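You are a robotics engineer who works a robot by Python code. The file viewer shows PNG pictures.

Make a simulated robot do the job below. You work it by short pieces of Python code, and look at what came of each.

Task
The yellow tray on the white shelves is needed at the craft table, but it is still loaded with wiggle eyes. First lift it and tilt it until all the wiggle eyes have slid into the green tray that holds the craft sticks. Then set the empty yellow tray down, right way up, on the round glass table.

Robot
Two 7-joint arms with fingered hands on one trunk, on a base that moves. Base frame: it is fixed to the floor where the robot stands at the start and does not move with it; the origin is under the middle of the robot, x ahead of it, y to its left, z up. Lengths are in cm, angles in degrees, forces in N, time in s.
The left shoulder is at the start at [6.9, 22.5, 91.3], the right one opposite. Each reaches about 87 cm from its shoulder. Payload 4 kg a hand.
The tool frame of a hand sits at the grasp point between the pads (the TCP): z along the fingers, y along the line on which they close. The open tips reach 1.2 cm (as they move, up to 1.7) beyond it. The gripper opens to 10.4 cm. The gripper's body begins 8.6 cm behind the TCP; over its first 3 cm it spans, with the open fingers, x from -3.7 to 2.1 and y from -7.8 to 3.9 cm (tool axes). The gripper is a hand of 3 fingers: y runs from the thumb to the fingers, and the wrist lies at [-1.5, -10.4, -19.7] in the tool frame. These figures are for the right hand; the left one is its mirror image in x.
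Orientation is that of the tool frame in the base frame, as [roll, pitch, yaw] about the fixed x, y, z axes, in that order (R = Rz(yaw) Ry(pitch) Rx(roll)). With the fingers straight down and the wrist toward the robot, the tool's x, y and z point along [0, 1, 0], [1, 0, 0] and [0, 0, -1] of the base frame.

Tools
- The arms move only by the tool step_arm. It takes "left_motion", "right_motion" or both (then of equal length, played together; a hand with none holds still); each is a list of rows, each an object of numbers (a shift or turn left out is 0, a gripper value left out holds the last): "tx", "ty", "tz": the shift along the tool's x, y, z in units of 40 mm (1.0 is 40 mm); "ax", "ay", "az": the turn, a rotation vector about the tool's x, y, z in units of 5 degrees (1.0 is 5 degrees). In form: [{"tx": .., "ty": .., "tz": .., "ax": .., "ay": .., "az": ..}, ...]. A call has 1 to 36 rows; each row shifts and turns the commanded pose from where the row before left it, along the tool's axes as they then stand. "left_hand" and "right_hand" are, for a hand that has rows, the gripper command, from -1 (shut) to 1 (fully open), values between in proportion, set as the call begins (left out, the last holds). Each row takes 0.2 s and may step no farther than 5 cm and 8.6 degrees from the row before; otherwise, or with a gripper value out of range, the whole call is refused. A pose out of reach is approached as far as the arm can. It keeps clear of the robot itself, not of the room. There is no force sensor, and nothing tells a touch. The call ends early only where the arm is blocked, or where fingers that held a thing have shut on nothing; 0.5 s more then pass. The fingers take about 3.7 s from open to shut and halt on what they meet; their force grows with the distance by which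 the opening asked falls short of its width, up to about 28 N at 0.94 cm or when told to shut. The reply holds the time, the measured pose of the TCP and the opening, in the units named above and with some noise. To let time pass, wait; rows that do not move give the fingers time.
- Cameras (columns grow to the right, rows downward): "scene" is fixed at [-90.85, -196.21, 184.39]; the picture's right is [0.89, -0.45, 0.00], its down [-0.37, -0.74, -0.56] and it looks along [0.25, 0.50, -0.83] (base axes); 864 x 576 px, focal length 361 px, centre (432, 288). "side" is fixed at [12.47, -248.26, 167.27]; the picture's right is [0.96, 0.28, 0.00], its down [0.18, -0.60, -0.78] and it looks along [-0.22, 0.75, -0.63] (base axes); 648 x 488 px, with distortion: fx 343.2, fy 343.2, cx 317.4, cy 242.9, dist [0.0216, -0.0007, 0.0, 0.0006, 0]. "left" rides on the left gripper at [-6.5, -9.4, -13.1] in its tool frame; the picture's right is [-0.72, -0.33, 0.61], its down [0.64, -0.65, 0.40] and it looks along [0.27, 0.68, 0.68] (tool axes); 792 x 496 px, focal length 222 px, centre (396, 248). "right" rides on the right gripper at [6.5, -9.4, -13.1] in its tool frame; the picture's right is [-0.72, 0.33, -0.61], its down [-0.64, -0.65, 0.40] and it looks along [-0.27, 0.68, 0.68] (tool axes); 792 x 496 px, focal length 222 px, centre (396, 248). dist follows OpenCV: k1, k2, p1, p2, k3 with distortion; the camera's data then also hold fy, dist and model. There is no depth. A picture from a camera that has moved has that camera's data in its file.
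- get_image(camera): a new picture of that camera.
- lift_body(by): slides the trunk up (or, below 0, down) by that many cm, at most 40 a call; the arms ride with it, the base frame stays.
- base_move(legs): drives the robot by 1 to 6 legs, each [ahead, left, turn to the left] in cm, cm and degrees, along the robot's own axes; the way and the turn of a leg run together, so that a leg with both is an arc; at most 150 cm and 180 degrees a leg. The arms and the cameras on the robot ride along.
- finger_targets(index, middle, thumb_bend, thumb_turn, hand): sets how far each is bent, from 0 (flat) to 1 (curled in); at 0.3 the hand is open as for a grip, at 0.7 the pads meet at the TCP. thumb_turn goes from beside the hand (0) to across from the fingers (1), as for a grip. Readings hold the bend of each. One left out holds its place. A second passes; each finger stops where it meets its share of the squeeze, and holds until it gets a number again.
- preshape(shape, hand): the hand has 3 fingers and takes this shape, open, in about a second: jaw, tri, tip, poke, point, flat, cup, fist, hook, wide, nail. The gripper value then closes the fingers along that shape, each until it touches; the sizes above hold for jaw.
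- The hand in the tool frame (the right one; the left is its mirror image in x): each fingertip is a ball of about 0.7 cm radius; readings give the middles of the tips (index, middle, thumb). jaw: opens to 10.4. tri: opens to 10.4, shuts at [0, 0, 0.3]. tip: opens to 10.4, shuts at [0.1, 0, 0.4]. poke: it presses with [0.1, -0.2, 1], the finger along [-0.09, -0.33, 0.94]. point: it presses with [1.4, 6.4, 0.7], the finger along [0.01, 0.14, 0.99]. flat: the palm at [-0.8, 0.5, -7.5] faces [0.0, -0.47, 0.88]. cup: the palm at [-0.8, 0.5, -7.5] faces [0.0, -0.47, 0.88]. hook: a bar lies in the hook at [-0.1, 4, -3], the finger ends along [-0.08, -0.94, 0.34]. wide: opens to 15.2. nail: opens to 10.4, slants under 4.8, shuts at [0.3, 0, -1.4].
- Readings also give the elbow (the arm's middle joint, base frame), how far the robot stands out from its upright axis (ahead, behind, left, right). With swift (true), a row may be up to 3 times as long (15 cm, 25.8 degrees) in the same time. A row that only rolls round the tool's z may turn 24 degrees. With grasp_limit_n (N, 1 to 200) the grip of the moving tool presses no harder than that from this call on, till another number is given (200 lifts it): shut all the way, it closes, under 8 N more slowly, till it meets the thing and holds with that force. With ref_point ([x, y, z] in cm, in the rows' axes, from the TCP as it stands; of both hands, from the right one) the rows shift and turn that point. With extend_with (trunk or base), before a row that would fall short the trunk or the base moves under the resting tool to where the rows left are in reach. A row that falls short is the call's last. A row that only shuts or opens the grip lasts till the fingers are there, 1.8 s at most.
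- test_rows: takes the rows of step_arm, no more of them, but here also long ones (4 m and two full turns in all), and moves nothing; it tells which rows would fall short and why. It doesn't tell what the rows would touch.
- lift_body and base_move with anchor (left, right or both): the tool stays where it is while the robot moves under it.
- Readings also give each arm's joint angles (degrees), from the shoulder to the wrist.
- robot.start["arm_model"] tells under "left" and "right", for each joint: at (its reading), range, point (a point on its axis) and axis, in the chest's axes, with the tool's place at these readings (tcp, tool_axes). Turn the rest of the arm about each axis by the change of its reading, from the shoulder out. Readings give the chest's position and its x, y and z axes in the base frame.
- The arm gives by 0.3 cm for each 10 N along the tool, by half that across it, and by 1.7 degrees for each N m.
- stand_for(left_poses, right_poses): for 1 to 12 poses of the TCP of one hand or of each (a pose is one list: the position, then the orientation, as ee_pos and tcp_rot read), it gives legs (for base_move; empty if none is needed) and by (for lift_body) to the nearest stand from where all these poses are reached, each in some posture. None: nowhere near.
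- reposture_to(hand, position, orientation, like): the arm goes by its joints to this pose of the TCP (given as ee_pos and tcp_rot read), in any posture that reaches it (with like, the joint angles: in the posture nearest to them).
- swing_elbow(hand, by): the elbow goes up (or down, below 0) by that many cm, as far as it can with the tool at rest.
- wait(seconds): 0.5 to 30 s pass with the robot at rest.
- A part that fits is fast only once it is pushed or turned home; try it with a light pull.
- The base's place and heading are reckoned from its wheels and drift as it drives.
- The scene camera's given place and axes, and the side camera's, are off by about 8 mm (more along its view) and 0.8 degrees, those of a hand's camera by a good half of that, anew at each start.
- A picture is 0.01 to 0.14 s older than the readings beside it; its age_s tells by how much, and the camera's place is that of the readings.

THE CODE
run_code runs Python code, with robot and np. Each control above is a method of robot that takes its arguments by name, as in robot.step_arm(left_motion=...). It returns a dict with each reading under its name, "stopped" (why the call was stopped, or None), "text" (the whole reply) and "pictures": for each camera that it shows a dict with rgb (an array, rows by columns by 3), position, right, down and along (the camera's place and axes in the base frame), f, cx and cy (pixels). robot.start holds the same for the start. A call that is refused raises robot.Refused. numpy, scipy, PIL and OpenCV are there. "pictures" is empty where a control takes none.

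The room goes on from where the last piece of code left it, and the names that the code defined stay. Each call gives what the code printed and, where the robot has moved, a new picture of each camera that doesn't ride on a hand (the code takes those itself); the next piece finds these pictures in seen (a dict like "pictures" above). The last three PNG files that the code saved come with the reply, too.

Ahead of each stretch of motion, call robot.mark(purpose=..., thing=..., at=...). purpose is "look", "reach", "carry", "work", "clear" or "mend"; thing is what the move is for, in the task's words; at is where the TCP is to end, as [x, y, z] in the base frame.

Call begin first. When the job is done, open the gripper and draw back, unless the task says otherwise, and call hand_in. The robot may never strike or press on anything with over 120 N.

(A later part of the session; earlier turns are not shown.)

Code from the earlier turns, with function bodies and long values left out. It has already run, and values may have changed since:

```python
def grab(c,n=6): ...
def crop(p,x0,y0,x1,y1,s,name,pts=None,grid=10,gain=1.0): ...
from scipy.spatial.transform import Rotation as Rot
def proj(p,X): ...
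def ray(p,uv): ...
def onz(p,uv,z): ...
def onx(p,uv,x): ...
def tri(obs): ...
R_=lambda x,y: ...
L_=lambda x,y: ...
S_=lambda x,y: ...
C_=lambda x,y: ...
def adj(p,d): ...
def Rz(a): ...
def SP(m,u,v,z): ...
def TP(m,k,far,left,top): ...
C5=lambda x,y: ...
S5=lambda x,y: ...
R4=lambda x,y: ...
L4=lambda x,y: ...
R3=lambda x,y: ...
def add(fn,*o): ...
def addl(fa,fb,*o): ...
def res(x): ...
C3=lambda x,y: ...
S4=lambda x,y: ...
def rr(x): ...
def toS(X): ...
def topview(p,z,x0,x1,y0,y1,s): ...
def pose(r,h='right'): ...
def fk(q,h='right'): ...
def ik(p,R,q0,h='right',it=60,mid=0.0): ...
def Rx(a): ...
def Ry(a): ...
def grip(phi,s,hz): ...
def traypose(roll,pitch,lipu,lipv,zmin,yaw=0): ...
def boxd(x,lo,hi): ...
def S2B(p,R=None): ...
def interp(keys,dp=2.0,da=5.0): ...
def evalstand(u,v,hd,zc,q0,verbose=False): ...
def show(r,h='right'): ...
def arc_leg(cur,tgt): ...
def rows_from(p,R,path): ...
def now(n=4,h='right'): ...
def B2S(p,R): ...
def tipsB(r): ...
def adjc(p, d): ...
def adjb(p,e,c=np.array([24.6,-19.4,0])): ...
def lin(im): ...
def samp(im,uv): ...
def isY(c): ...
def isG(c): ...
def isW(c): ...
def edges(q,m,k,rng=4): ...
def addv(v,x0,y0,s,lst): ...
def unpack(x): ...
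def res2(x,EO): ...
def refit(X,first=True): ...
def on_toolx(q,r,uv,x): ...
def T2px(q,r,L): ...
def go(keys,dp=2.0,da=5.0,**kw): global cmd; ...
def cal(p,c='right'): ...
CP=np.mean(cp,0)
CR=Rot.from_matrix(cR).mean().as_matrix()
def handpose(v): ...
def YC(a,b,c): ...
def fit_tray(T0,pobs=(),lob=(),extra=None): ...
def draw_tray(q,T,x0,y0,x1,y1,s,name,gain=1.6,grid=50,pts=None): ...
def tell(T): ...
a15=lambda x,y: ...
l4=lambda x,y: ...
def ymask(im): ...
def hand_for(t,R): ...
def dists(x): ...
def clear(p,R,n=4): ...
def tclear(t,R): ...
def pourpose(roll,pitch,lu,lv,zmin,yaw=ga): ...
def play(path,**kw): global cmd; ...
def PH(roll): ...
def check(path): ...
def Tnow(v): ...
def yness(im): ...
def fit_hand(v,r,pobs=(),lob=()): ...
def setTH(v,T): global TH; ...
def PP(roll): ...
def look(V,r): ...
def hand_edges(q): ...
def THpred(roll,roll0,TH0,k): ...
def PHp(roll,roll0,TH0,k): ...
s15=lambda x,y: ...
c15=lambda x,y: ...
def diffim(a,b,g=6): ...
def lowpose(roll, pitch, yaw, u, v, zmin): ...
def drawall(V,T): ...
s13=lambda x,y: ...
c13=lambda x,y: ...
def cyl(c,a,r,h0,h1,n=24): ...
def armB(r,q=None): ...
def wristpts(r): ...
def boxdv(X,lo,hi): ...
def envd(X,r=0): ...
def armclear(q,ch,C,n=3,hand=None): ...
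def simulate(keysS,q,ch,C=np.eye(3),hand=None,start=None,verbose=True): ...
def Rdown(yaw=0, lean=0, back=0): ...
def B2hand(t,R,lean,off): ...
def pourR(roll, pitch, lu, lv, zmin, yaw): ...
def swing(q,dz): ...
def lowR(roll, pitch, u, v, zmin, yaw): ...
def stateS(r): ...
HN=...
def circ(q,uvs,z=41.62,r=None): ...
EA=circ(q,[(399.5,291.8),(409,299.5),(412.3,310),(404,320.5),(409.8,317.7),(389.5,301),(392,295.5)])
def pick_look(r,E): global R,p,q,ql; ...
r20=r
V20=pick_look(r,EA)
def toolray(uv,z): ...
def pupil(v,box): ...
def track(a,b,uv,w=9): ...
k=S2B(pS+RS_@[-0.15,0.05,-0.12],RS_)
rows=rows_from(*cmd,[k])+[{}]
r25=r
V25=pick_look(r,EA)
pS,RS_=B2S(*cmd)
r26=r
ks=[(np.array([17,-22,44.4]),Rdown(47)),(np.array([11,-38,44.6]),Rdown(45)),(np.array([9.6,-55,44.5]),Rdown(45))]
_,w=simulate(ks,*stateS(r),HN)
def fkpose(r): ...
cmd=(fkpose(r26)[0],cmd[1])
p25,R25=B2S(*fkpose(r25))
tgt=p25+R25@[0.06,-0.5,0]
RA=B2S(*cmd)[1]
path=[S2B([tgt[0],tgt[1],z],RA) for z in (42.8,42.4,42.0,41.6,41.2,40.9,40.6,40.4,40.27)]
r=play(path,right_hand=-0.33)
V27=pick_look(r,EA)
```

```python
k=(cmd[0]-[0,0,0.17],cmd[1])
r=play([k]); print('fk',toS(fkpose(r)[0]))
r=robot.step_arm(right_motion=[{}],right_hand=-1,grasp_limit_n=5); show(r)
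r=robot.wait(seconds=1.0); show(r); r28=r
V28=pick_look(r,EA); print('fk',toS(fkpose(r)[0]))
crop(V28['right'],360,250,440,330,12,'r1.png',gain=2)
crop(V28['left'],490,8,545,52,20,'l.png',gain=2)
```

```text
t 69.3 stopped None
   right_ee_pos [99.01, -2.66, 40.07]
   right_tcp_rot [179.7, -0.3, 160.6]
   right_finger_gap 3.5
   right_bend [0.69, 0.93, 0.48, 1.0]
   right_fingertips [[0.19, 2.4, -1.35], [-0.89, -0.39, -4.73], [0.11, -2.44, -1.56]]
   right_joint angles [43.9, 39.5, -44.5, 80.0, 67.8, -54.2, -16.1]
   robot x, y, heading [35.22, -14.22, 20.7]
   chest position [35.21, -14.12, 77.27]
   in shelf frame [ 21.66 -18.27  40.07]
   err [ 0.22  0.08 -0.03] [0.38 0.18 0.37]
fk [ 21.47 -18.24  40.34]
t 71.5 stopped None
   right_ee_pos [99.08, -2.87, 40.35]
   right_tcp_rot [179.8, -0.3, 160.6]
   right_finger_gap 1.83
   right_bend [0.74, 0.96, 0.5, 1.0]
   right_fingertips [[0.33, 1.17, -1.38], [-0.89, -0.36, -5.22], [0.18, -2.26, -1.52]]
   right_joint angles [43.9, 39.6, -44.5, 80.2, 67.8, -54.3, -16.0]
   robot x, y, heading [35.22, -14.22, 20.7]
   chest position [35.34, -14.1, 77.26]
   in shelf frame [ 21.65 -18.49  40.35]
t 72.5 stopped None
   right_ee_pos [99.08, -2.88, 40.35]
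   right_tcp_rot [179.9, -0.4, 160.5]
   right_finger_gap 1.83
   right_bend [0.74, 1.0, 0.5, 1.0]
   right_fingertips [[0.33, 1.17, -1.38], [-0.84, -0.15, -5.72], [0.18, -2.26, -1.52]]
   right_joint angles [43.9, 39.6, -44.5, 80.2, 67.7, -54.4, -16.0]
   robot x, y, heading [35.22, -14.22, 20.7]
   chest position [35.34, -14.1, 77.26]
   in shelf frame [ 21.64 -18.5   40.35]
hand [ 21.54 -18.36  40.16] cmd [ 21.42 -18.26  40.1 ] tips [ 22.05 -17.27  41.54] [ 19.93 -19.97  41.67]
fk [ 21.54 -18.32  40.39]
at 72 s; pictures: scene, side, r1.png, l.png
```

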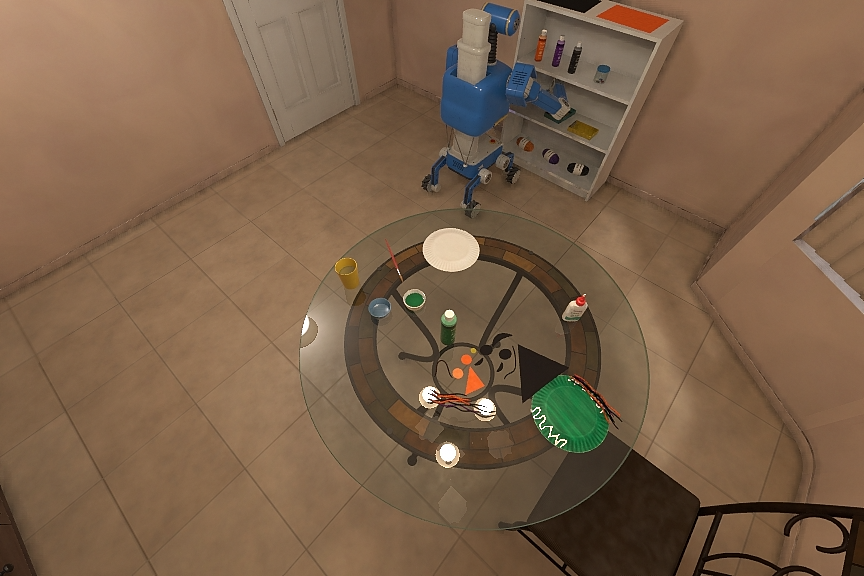

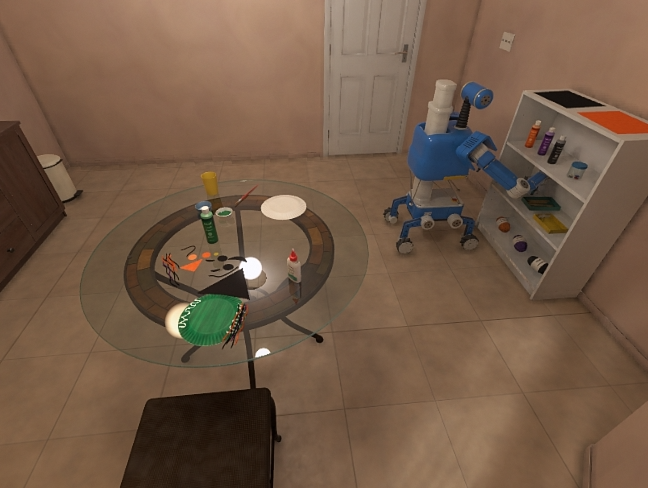

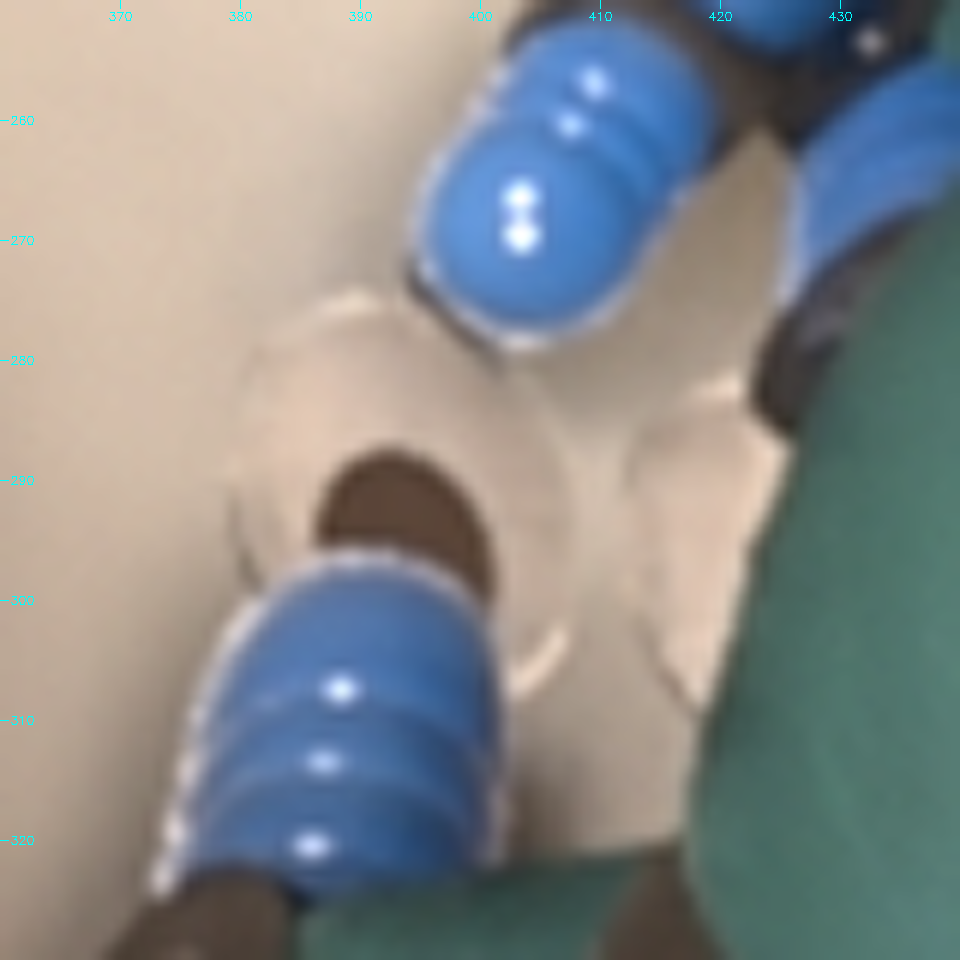

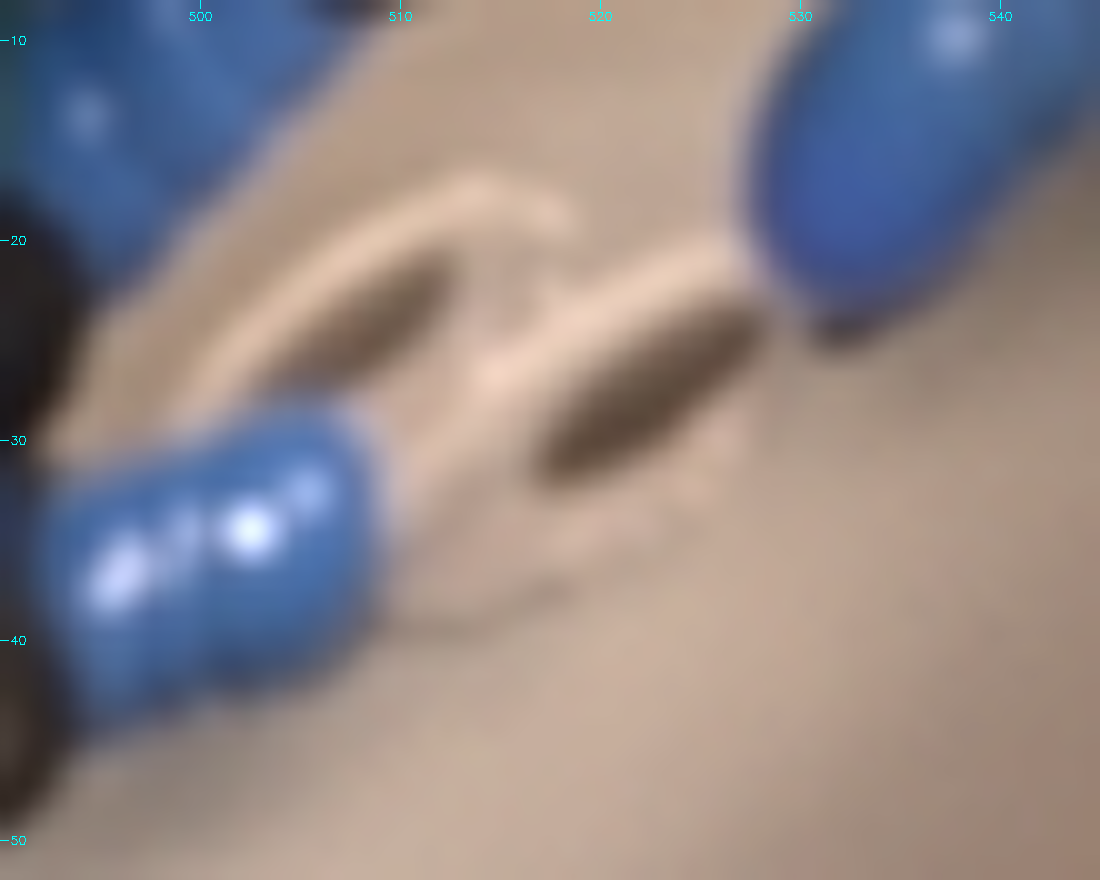

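```python
r=play([(cmd[0]+[0,0,z],cmd[1]) for z in (0.25,0.55,0.9,1.3)]); r29=r
V29=pick_look(r,EA); print('fk',toS(fkpose(r)[0]))
crop(V29['right'],360,250,440,330,12,'r1.png',gain=2)
crop(V29['left'],485,0,550,52,17,'l.png',gain=2)
```

```text
t 73.7 stopped stopped in row 4 (right hand): the held thing left the tool; the commanded pose is now the measured one
   right_ee_pos [98.92, -2.73, 41.13]
   right_tcp_rot [179.9, -0.4, 160.5]
   right_finger_gap 0.42
   right_bend [0.76, 0.94, 0.5, 1.0]
   right_fingertips [[0.43, 0.58, -1.36], [-0.78, -0.45, -4.8], [0.31, -1.43, -1.53]]
   right_joint angles [44.4, 40.2, -44.1, 81.4, 67.8, -55.5, -15.0]
   robot x, y, heading [35.22, -14.22, 20.7]
   chest position [35.39, -14.06, 77.21]
   in shelf frame [ 21.55 -18.3   41.13]
   err [ 0.13  0.01 -0.27] [0.23 0.34 0.27]
hand [ 21.66 -18.29  41.37] cmd [ 21.42 -18.26  41.4 ] tips [ 21.71 -17.58  42.73] [ 20.5  -19.19  42.9 ]
fk [ 21.53 -18.26  41.34]
at 74 s; pictures: scene, side, r1.png, l.png
```

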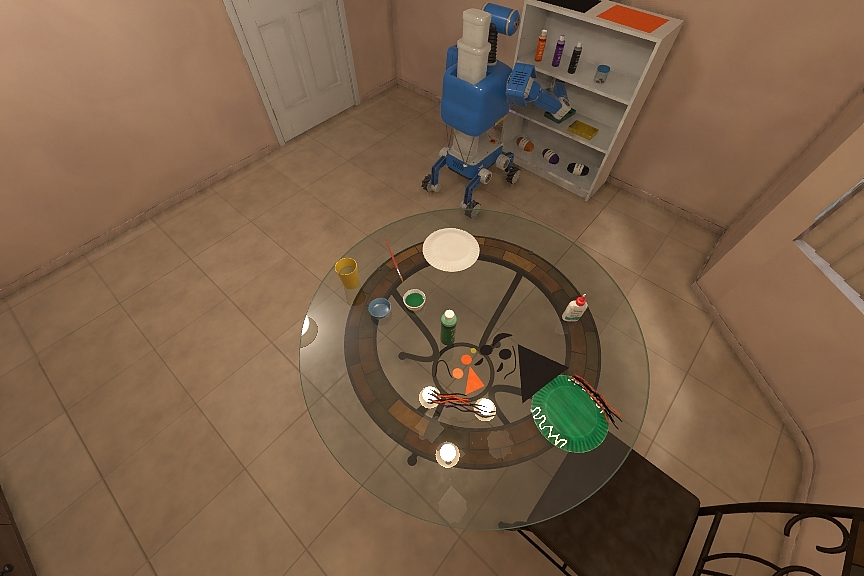

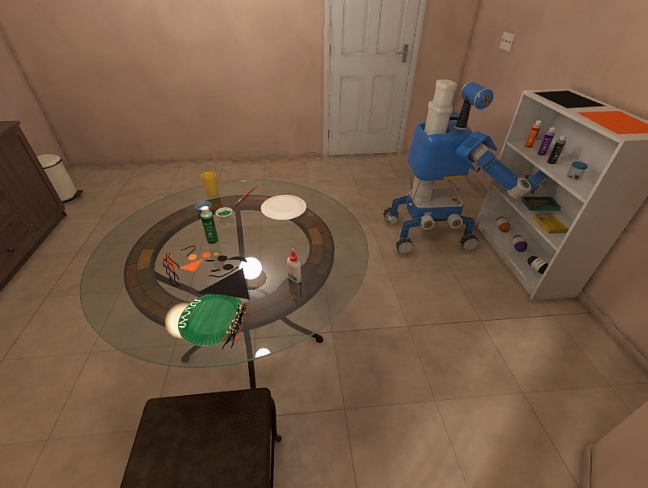

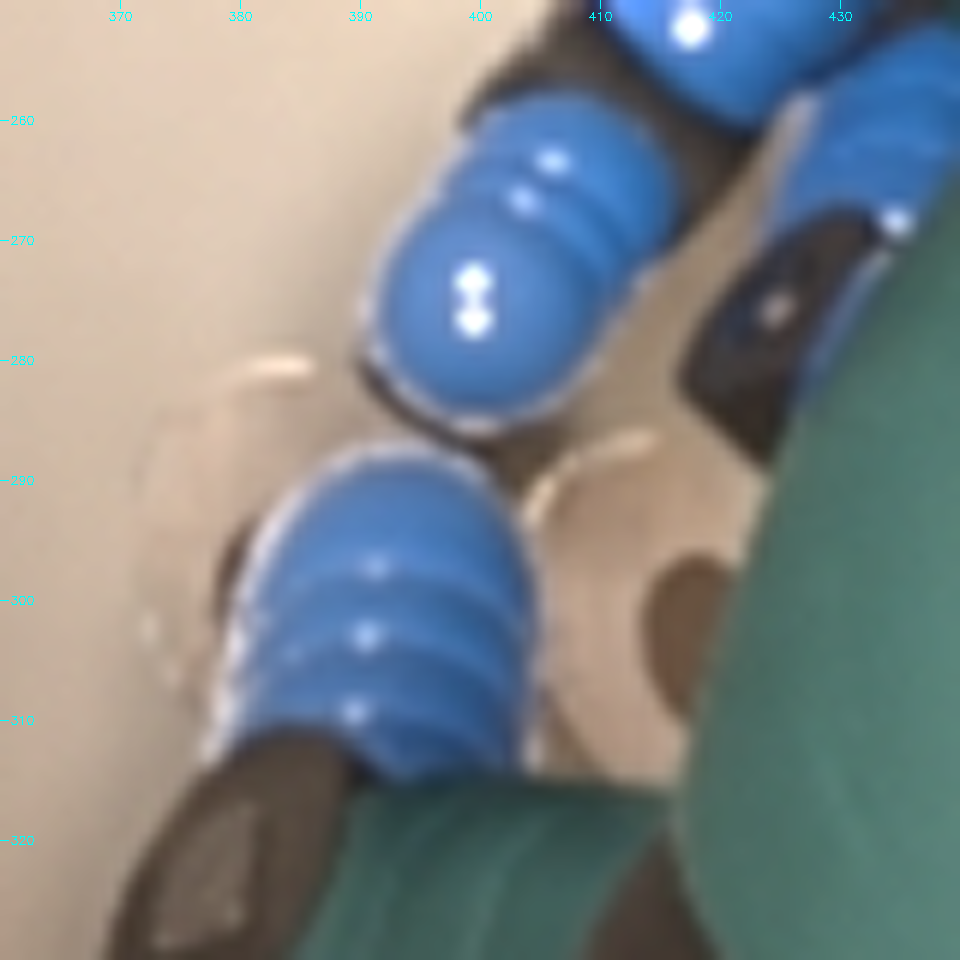

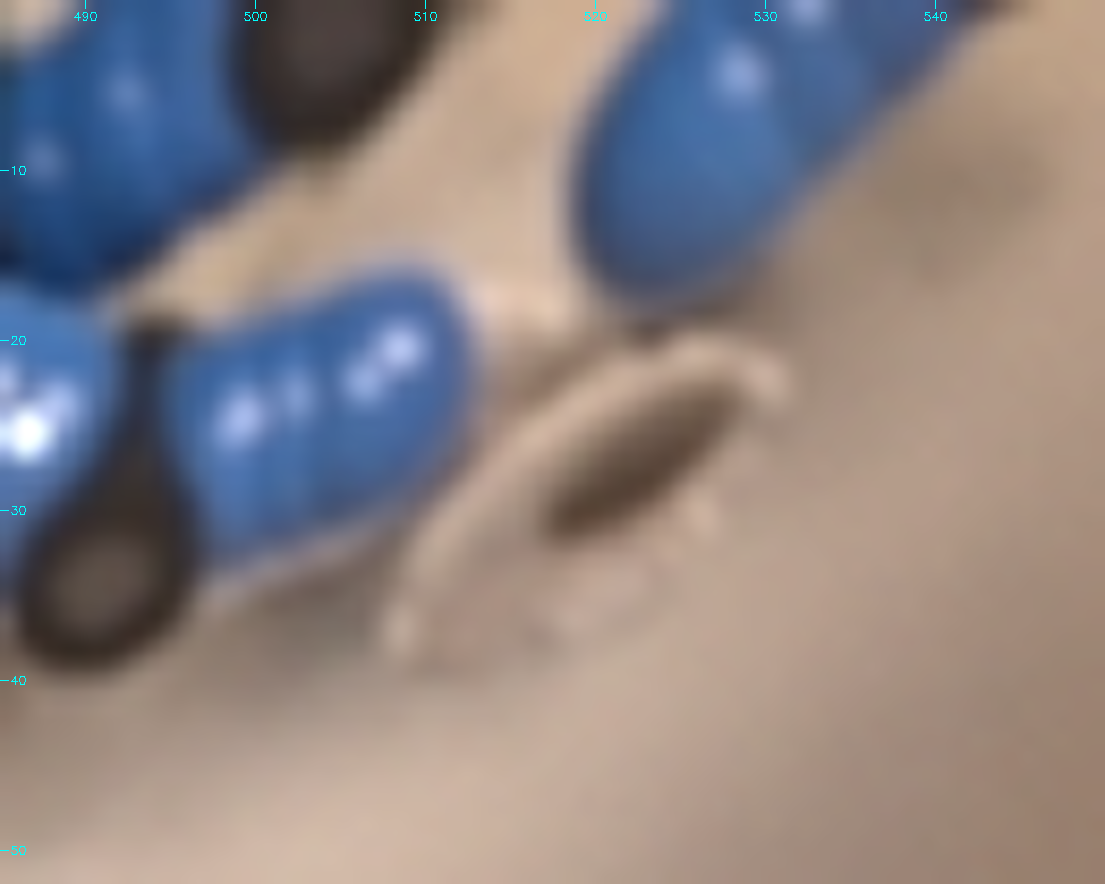

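```python
cmd=(fkpose(r29)[0],cmd[1])
HN={'mcpM':([-1.6,3.1,-6.5],1.2),'mcpI':([1.3,2.6,-6.8],1.2),'pipI':([.8,4.6,-3.5],1),'pipM':([-1.3,3,-2.5],1),'mcpT':([0,-4.5,-4.7],1.3),'ipT':([0,-3.4,-2.3],.9)}
RP=Rdown(88,25); MID=np.array([0.3,-0.1,-1.45])
def Vpose(eu,ev,z,back=1.3,Rv=None):
    Rv=RP if Rv is None else Rv
    t=np.array([eu+back,ev,0])-Rv@MID; t[2]=z; return t,Rv
ks=[(np.array([22.5,-18.6,42.3]),Rdown(65,14)),Vpose(23.6,-19.2,42.2,2.2),Vpose(23.6,-19.2,40.6,2.2),Vpose(12,-19.2,40.6),Vpose(2,-19.2,40.6)]
qq,w=simulate(ks,*stateS(r29),HN)
print(robot.test_rows(right_motion=rows_from(*cmd,[S2B(*k) for k in ks]))['text'])
# where B lies, in the joint-based frame
def fkcam(v,r):
    p,R=fkpose(r); q=dict(v); q['position']=p+R@CP; A=R@CR; q['right'],q['down'],q['along']=A[:,0],A[:,1],A[:,2]; return cal(q)
circ(fkcam(V29['right'],r29),[(413,285.8),(407,288.3),(403.7,293),(405.5,307.5),(410,314.5)],41.15,1.27)
circ(fkcam(V20['right'],r20),[(417.5,292.3),(410.5,296),(407.7,306),(409.5,315),(414,322)],41.15,1.27)
print('A'); circ(fkcam(V29['right'],r29),[(383,279.5),(373,288),(371.5,302),(375,308)],41.15,1.27)
print(np.degrees(Rot.from_matrix(fkpose(r29)[1]@pose(r29)[1].T).as_rotvec()))
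```

```text
[ 22.5 -18.6  42.3] q [ 45.  42. -47.  85.  67. -52. -32.] e0.000 [(1.4, 'ipT', 'board'), (1.6, 'pipM', 'board'), (2.0, 'mcpM', 'back')]
[ 26.69 -19.13  42.2 ] q [ 48.  39. -45.  71.  85. -51. -75.] e0.000 [(-0.1, 'pipM', 'back'), (1.1, 'mcpM', 'back'), (1.3, 'ipT', 'back')]
[ 26.69 -19.13  40.6 ] q [ 48.  38. -45.  69.  85. -50. -77.] e0.000 [(-0.1, 'pipM', 'back'), (0.3, 'ipT', 'board'), (0.9, 'pipI', 'board')]
[ 14.19 -19.13  40.6 ] q [ 34.  52. -47. 102.  72. -46. -55.] e0.000 [(0.3, 'ipT', 'board'), (0.9, 'pipI', 'board'), (0.9, 'pipM', 'board')]
[  4.19 -19.13  40.6 ] q [ 22.  60. -45. 122.  59. -44. -42.] e0.000 [(0.3, 'ipT', 'board'), (0.9, 'pipI', 'board'), (0.9, 'pipM', 'board')]
every row is in reach
right fingertips at the last pose, as now bent (base frame): [[82.1, -9.7, 41.5], [82.1, -10.7, 45.2], [82.8, -11.6, 41.8]]
circle [ 24.04 -19.19   1.27] [ 0.04 -0.02  0.01 -0.02  0.04  0.01]
circle [ 24.09 -19.21   1.27] [ 0.04 -0.02 -0.02  0.01  0.02  0.01]
A
circle [ 21.14 -18.61   1.28] [ 0.07 -0.08  0.05  0.03  0.02]
[-0.03 -0.01  0.09]
at 74 s; pictures: scene, side
```

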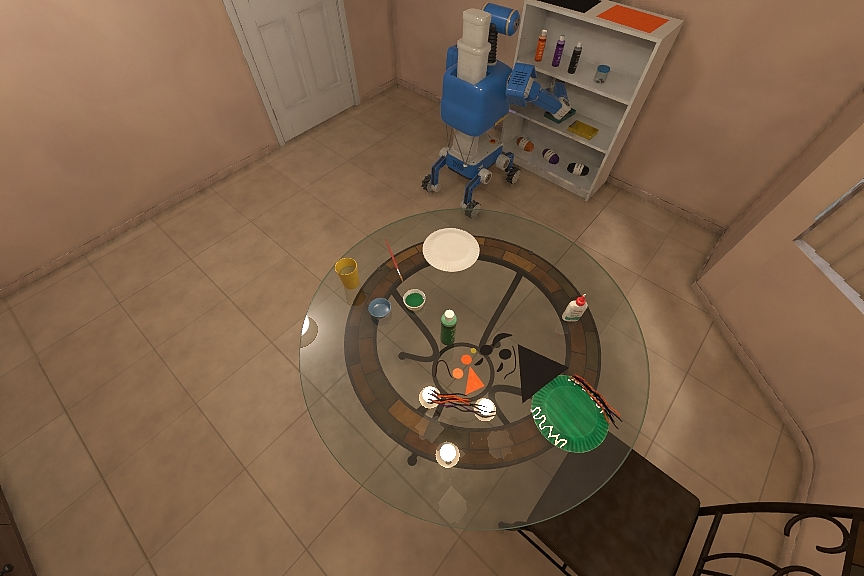

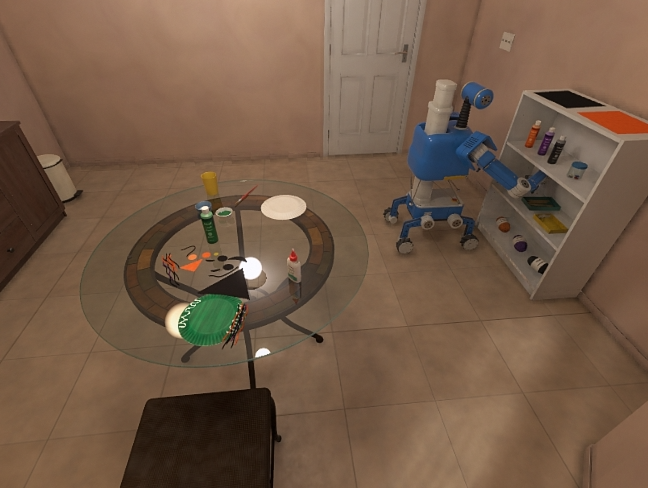

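```python
def Vpose(E,z,yaw,lean,back):
    Rv=Rdown(yaw,lean); d=Rz(yaw)@[0,-1,0]; t=np.array([E[0],E[1],0])+back*d-Rv@MID; t[2]=z; return t,Rv
EA=np.array([21.14,-18.61]); EB=np.array([24.05,-19.2])
ks=[Vpose(EA,42.0,60,9,0.7),Vpose(EA,41.8,78,20,1.4),Vpose(EA,41.0,78,20,1.4),Vpose(EA,40.42,78,20,1.4)]
qq,w=simulate(ks,*stateS(r29),HN)
robot.mark(purpose='mend',thing='first spilled wiggle eye, slid to the front edge of the shelf',at=[float(v) for v in S2B(Vpose([1.9,-16.8],40.5,85,20,1.3)[0])])
r=go([S2B(*k) for k in ks],dp=0.8,da=5.5,right_hand=-0.67); r30=r; print('fk',toS(fkpose(r)[0]),'cmd',toS(cmd[0]))
def push_look(r):
    V={c:grab(c,6) for c in ['left','right']}
    crop(V['right'],300,220,470,380,6,'r1.png',gain=1.8)
    crop(V['left'],450,0,700,220,4,'l.png',gain=1.8,grid=20)
    return V
V30=push_look(r)
```

```text
[ 22.25 -19.13  42.  ] q [ 45.  42. -46.  83.  68. -54. -27.] e0.000 [(1.4, 'ipT', 'board'), (1.6, 'pipM', 'board'), (1.9, 'mcpM', 'back')]
[ 23.29 -18.96  41.8 ] q [ 45.  42. -47.  81.  75. -50. -53.] e0.000 [(1.6, 'ipT', 'board'), (2.1, 'pipM', 'board'), (2.3, 'pipI', 'board')]
[ 23.29 -18.96  41.  ] q [ 45.  42. -47.  81.  75. -50. -54.] e0.000 [(0.8, 'ipT', 'board'), (1.3, 'pipM', 'board'), (1.5, 'pipI', 'board')]
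[ 23.29 -18.96  40.42] q [ 45.  41. -47.  80.  75. -49. -54.] e0.000 [(0.2, 'ipT', 'board'), (0.7, 'pipM', 'board'), (0.9, 'pipI', 'board')]
t 76.0 stopped None
   right_ee_pos [101.0, -2.73, 40.41]
   right_tcp_rot [179.6, 19.9, -170.6]
   right_finger_gap 1.72
   right_bend [0.73, 0.93, 0.5, 1.0]
   right_fingertips [[0.35, 1.47, -1.4], [-0.79, -0.33, -4.61], [0.21, -1.71, -1.57]]
   right_joint angles [44.3, 41.1, -46.1, 79.6, 75.3, -49.5, -55.2]
   robot x, y, heading [35.22, -14.22, 20.7]
   chest position [35.36, -14.07, 77.22]
   in shelf frame [ 23.49 -19.05  40.41]
   err [ 0.21 -0.01 -0.01] [0.35 0.16 0.31]
fk [ 23.37 -18.99  40.62] cmd [ 23.29 -18.96  40.42]
at 76 s; pictures: scene, side, r1.png, l.png
```

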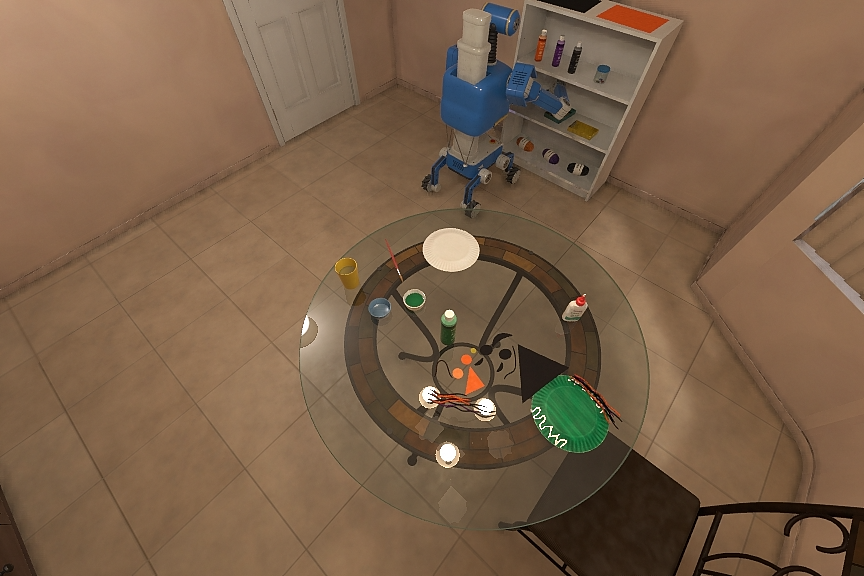

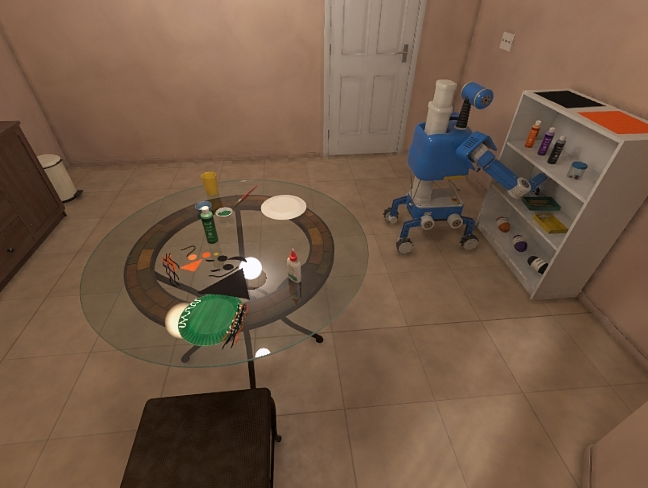

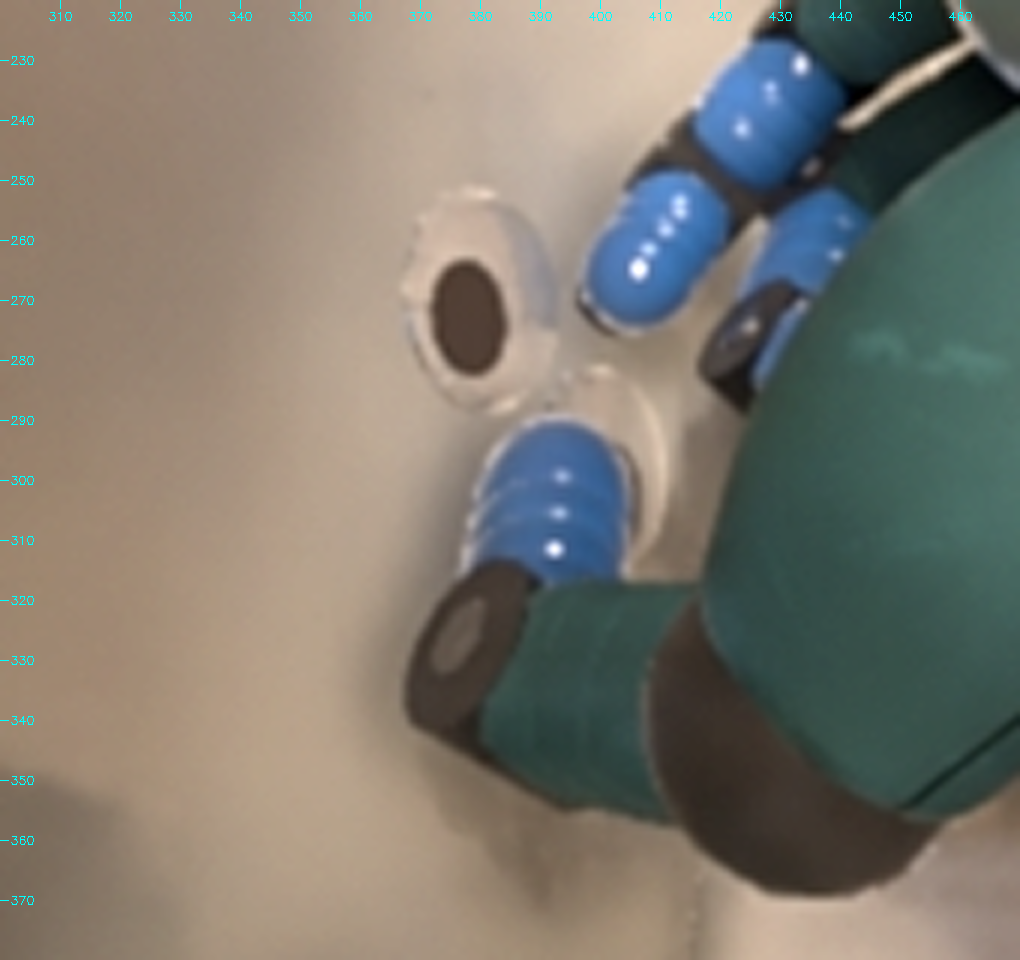

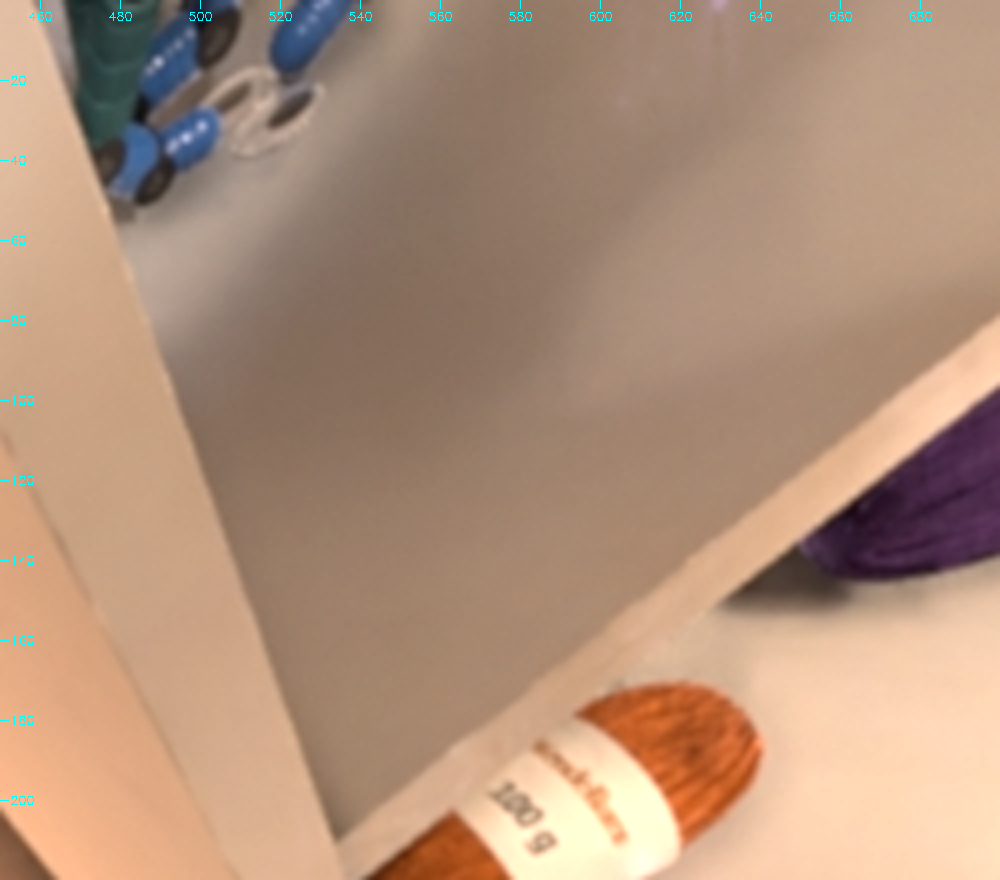

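```python
ks=[Vpose([19.5,-18.35],40.35,80,20,1.35),Vpose([11,-17.6],40.35,84,20,1.35)]
r=go([S2B(*k) for k in ks],dp=1.1,right_hand=-0.76); r31=r; print('fk',toS(fkpose(r)[0]),'cmd',toS(cmd[0]))
V31=push_look(r)
```

```text
t 78.5 stopped None
   right_ee_pos [90.99, -5.32, 40.51]
   right_tcp_rot [179.4, 19.9, -164.6]
   right_finger_gap 1.33
   right_bend [0.73, 0.93, 0.5, 1.0]
   right_fingertips [[0.3, 1.45, -1.32], [-0.9, -0.23, -4.74], [0.19, -1.5, -1.48]]
   right_joint angles [34.3, 49.8, -46.2, 102.7, 69.8, -49.3, -47.4]
   robot x, y, heading [35.22, -14.22, 20.7]
   chest position [35.16, -14.11, 77.33]
   in shelf frame [ 13.22 -17.84  40.51]
   err [ 0.13 -0.08  0.16] [0.52 0.25 0.38]
fk [ 13.   -17.76  40.76] cmd [ 13.13 -17.72  40.35]
at 79 s; pictures: scene, side, r1.png, l.png
```

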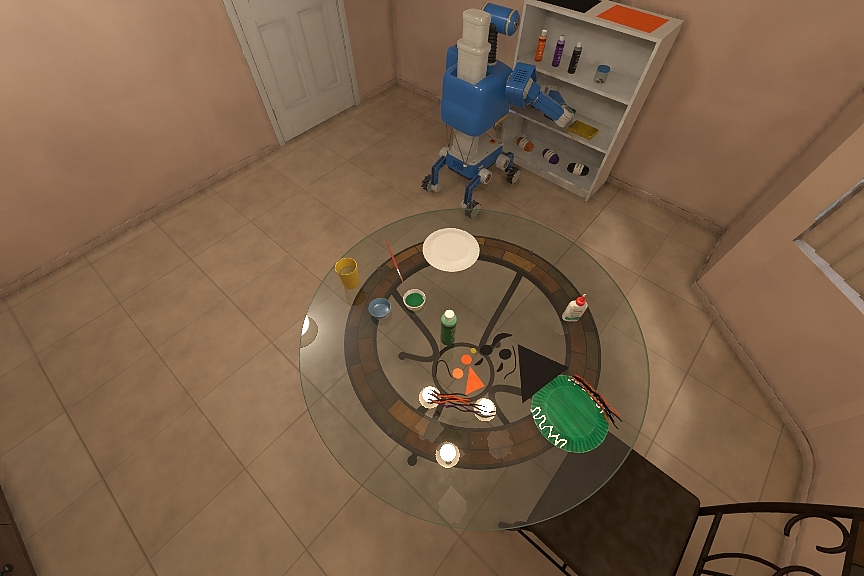

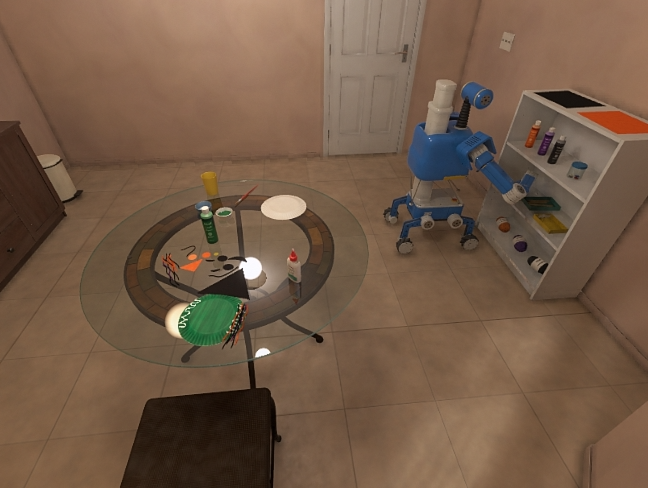

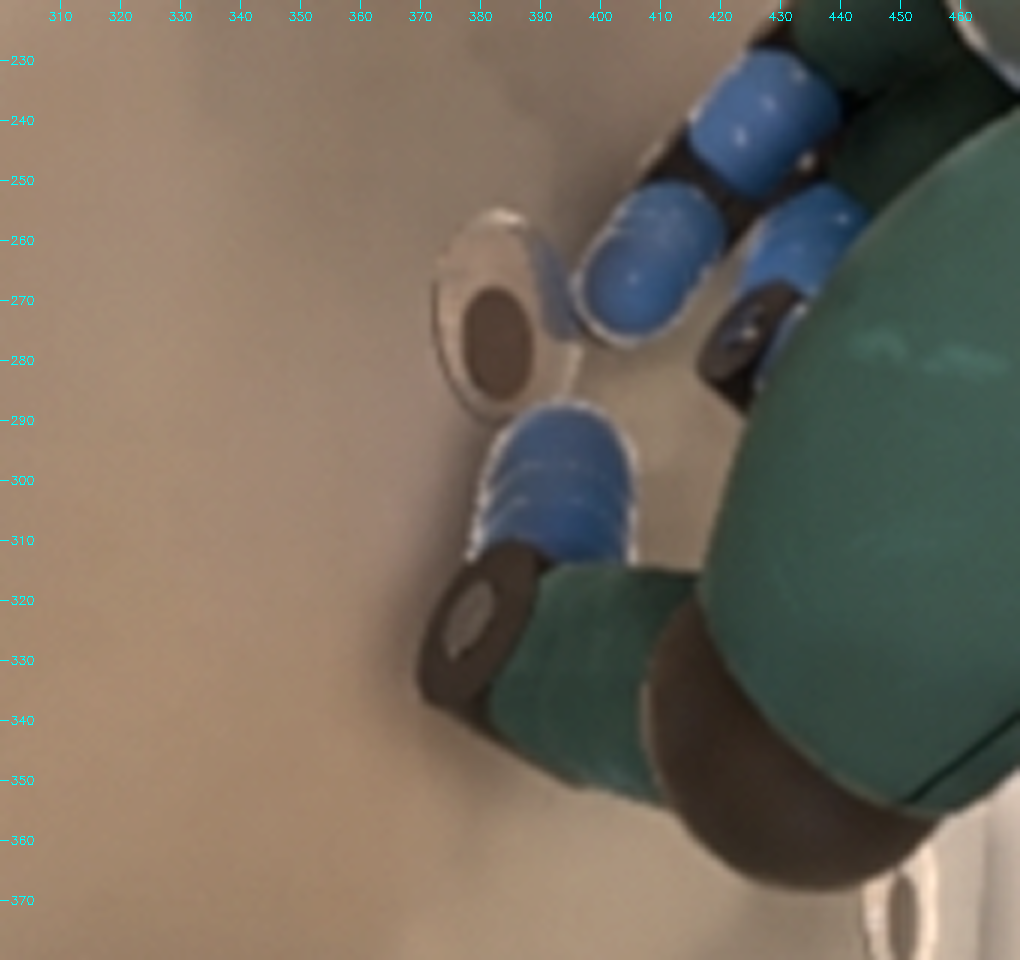

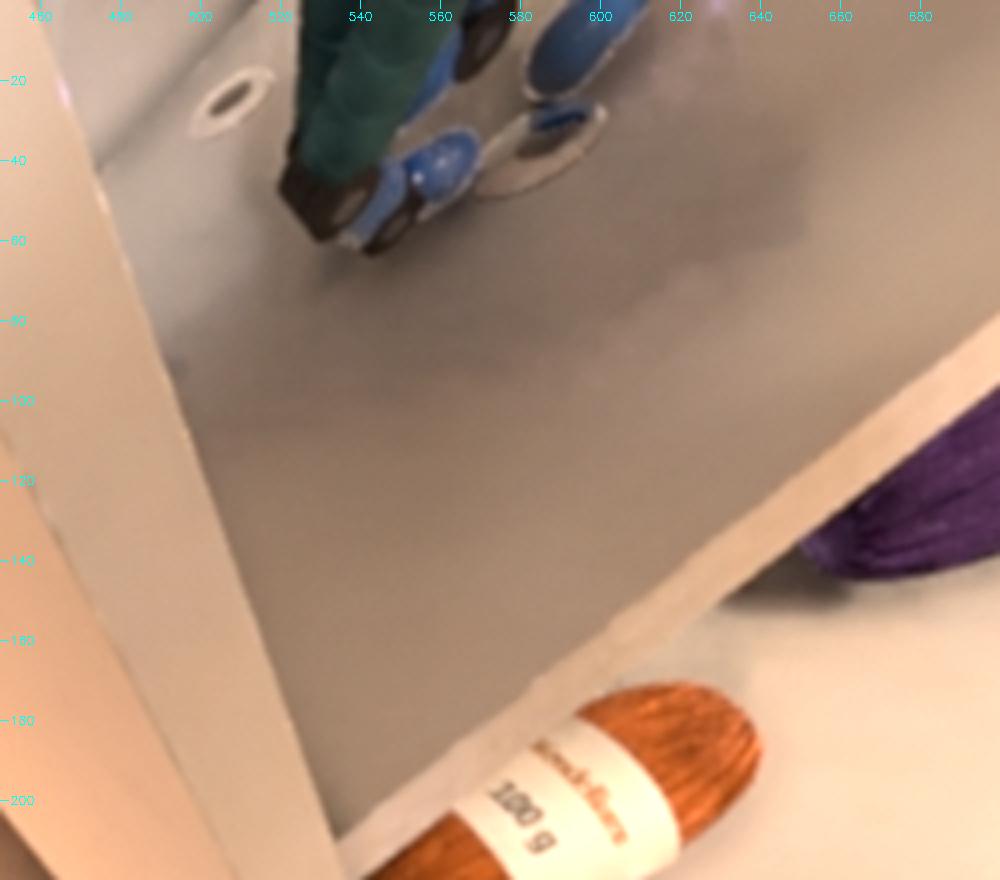

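```python
q=fkcam(V31['right'],r31)
e=circ(q,[(383.5,254.3),(375,260),(372,270),(374.5,283),(383,290.3),(395,285),(397,277),(392,261)],41.3,1.27)
ql=cal(V31['left'],'left'); print('left cam: eye',toS(onz(ql,(585,37),41.65)),'edge',toS(onz(ql,(540,205),41.46)),toS(onz(ql,(699,79),41.46)))
crop(q,0,0,792,496,1.5,'r.png',gain=1.6,grid=50,pts=proj(q,[S2B([0.4,v,41.2]) for v in range(-2,-40,-3)]))
```

```text
circle [ 11.29 -17.43   1.32] [ 0.02  0.04  0.11  0.1  -0.07  0.08  0.15 -0.    0.14]
left cam: eye [ 10.76 -17.17  41.65] edge [-0.06 -2.8  41.46] [ -0.03 -14.35  41.46]
at 79 s; pictures: r.png
```

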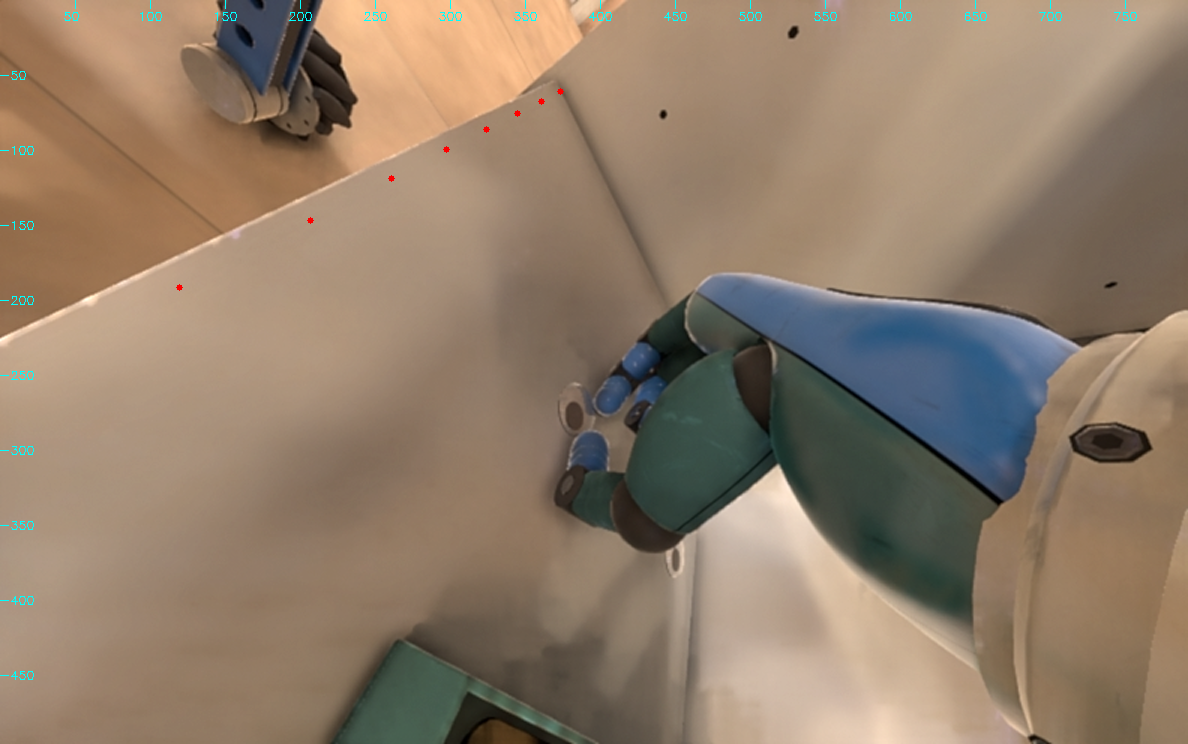

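```python
path=interp([cmd,S2B(*Vpose([3.0,-16.9],40.5,86,20,1.35))],1.2)+interp([S2B(*Vpose([3.0,-16.9],40.5,86,20,1.35)),S2B(*Vpose([2.0,-16.8],40.5,86,20,1.35))],0.55)
r=play(path); r32=r; print('fk',toS(fkpose(r)[0]),'cmd',toS(cmd[0]))
V32={c:grab(c,4) for c in ['left','right']}
crop(V32['right'],200,120,480,400,3,'r0.png',gain=1.6,grid=20)
ks=[Vpose([3.2,-16.9],41.3,86,20,1.35),Vpose([12,-18],42.4,90,22,1.35),Vpose(EB-[1.2,0],42.1,97,25,1.3),Vpose(EB,41.6,97,25,1.3)]
ks2=[Vpose(EB,40.45,97,25,1.3)]
qq,w=simulate(ks+ks2,*stateS(r),HN)
robot.mark(purpose='mend',thing='second spilled wiggle eye, slid to the front edge of the shelf',at=[float(v) for v in S2B(Vpose([2,-20.2],40.6,92,22,1.3)[0])])
path=interp([cmd]+[S2B(*k) for k in ks],2.2); path+=interp([path[-1],S2B(*ks2[0])],0.6)
r=play(path,right_hand=-0.67); r33=r; print('fk',toS(fkpose(r)[0]),'cmd',toS(cmd[0]))
V33=push_look(r)
```

```text
t 80.7 stopped None
   right_ee_pos [82.26, -7.81, 40.39]
   right_tcp_rot [179.5, 19.7, -162.7]
   right_finger_gap 1.35
   right_bend [0.73, 0.93, 0.5, 1.0]
   right_fingertips [[0.3, 1.36, -1.36], [-0.9, -0.23, -4.74], [0.25, -1.41, -1.54]]
   right_joint angles [25.4, 55.6, -46.3, 120.1, 60.5, -49.1, -37.8]
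   robot x, y, heading [35.22, -14.22, 20.7]
   chest position [35.18, -14.12, 77.33]
   in shelf frame [  4.18 -17.    40.39]
   err [ 0.1  -0.13 -0.11] [0.36 0.43 0.24]
fk [  4.03 -16.91  40.76] cmd [  4.13 -16.85  40.5 ]
[  5.33 -16.95  41.3 ] q [ 27.  55. -46. 118.  62. -50. -38.] e0.000 [(1.1, 'ipT', 'board'), (1.6, 'pipM', 'board'), (1.8, 'pipI', 'board')]
[ 14.17 -17.9   42.4 ] q [ 37.  51. -46. 101.  76. -50. -56.] e0.000 [(1.3, 'ipT', 'board'), (1.8, 'pipM', 'board'), (2.0, 'pipI', 'board')]
[ 25.01 -18.83  42.1 ] q [ 48.  39. -45.  69.  91. -56. -87.] e0.000 [(1.8, 'ipT', 'board'), (2.0, 'pipM', 'back'), (2.1, 'mount', 'back')]
[ 26.21 -18.83  41.6 ] q [ 50.  37. -45.  65.  92. -56. -89.] e0.000 [(0.8, 'pipM', 'back'), (0.9, 'mount', 'back'), (1.2, 'ipT', 'back')]
[ 26.21 -18.83  40.45] q [ 49.  36. -45.  63.  92. -56. -91.] e0.000 [(0.1, 'ipT', 'board'), (0.8, 'pipI', 'board'), (0.8, 'pipM', 'back')]
t 83.9 stopped None
   right_ee_pos [103.7, -1.6, 40.42]
   right_tcp_rot [179.3, 24.9, -151.9]
   right_finger_gap 1.77
   right_bend [0.73, 0.93, 0.5, 1.0]
   right_fingertips [[0.3, 1.59, -1.36], [-0.9, -0.23, -4.74], [0.15, -1.6, -1.48]]
   right_joint angles [48.8, 35.8, -43.5, 63.5, 91.8, -56.4, -91.2]
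   robot x, y, heading [35.22, -14.22, 20.7]
   chest position [35.2, -14.09, 77.33]
   in shelf frame [ 26.41 -18.98  40.42]
   err [ 0.24 -0.06 -0.03] [0.51 0.39 0.17]
fk [ 26.21 -18.8   40.85] cmd [ 26.21 -18.83  40.45]
at 84 s; pictures: scene, side, r0.png, r1.png, l.png
```

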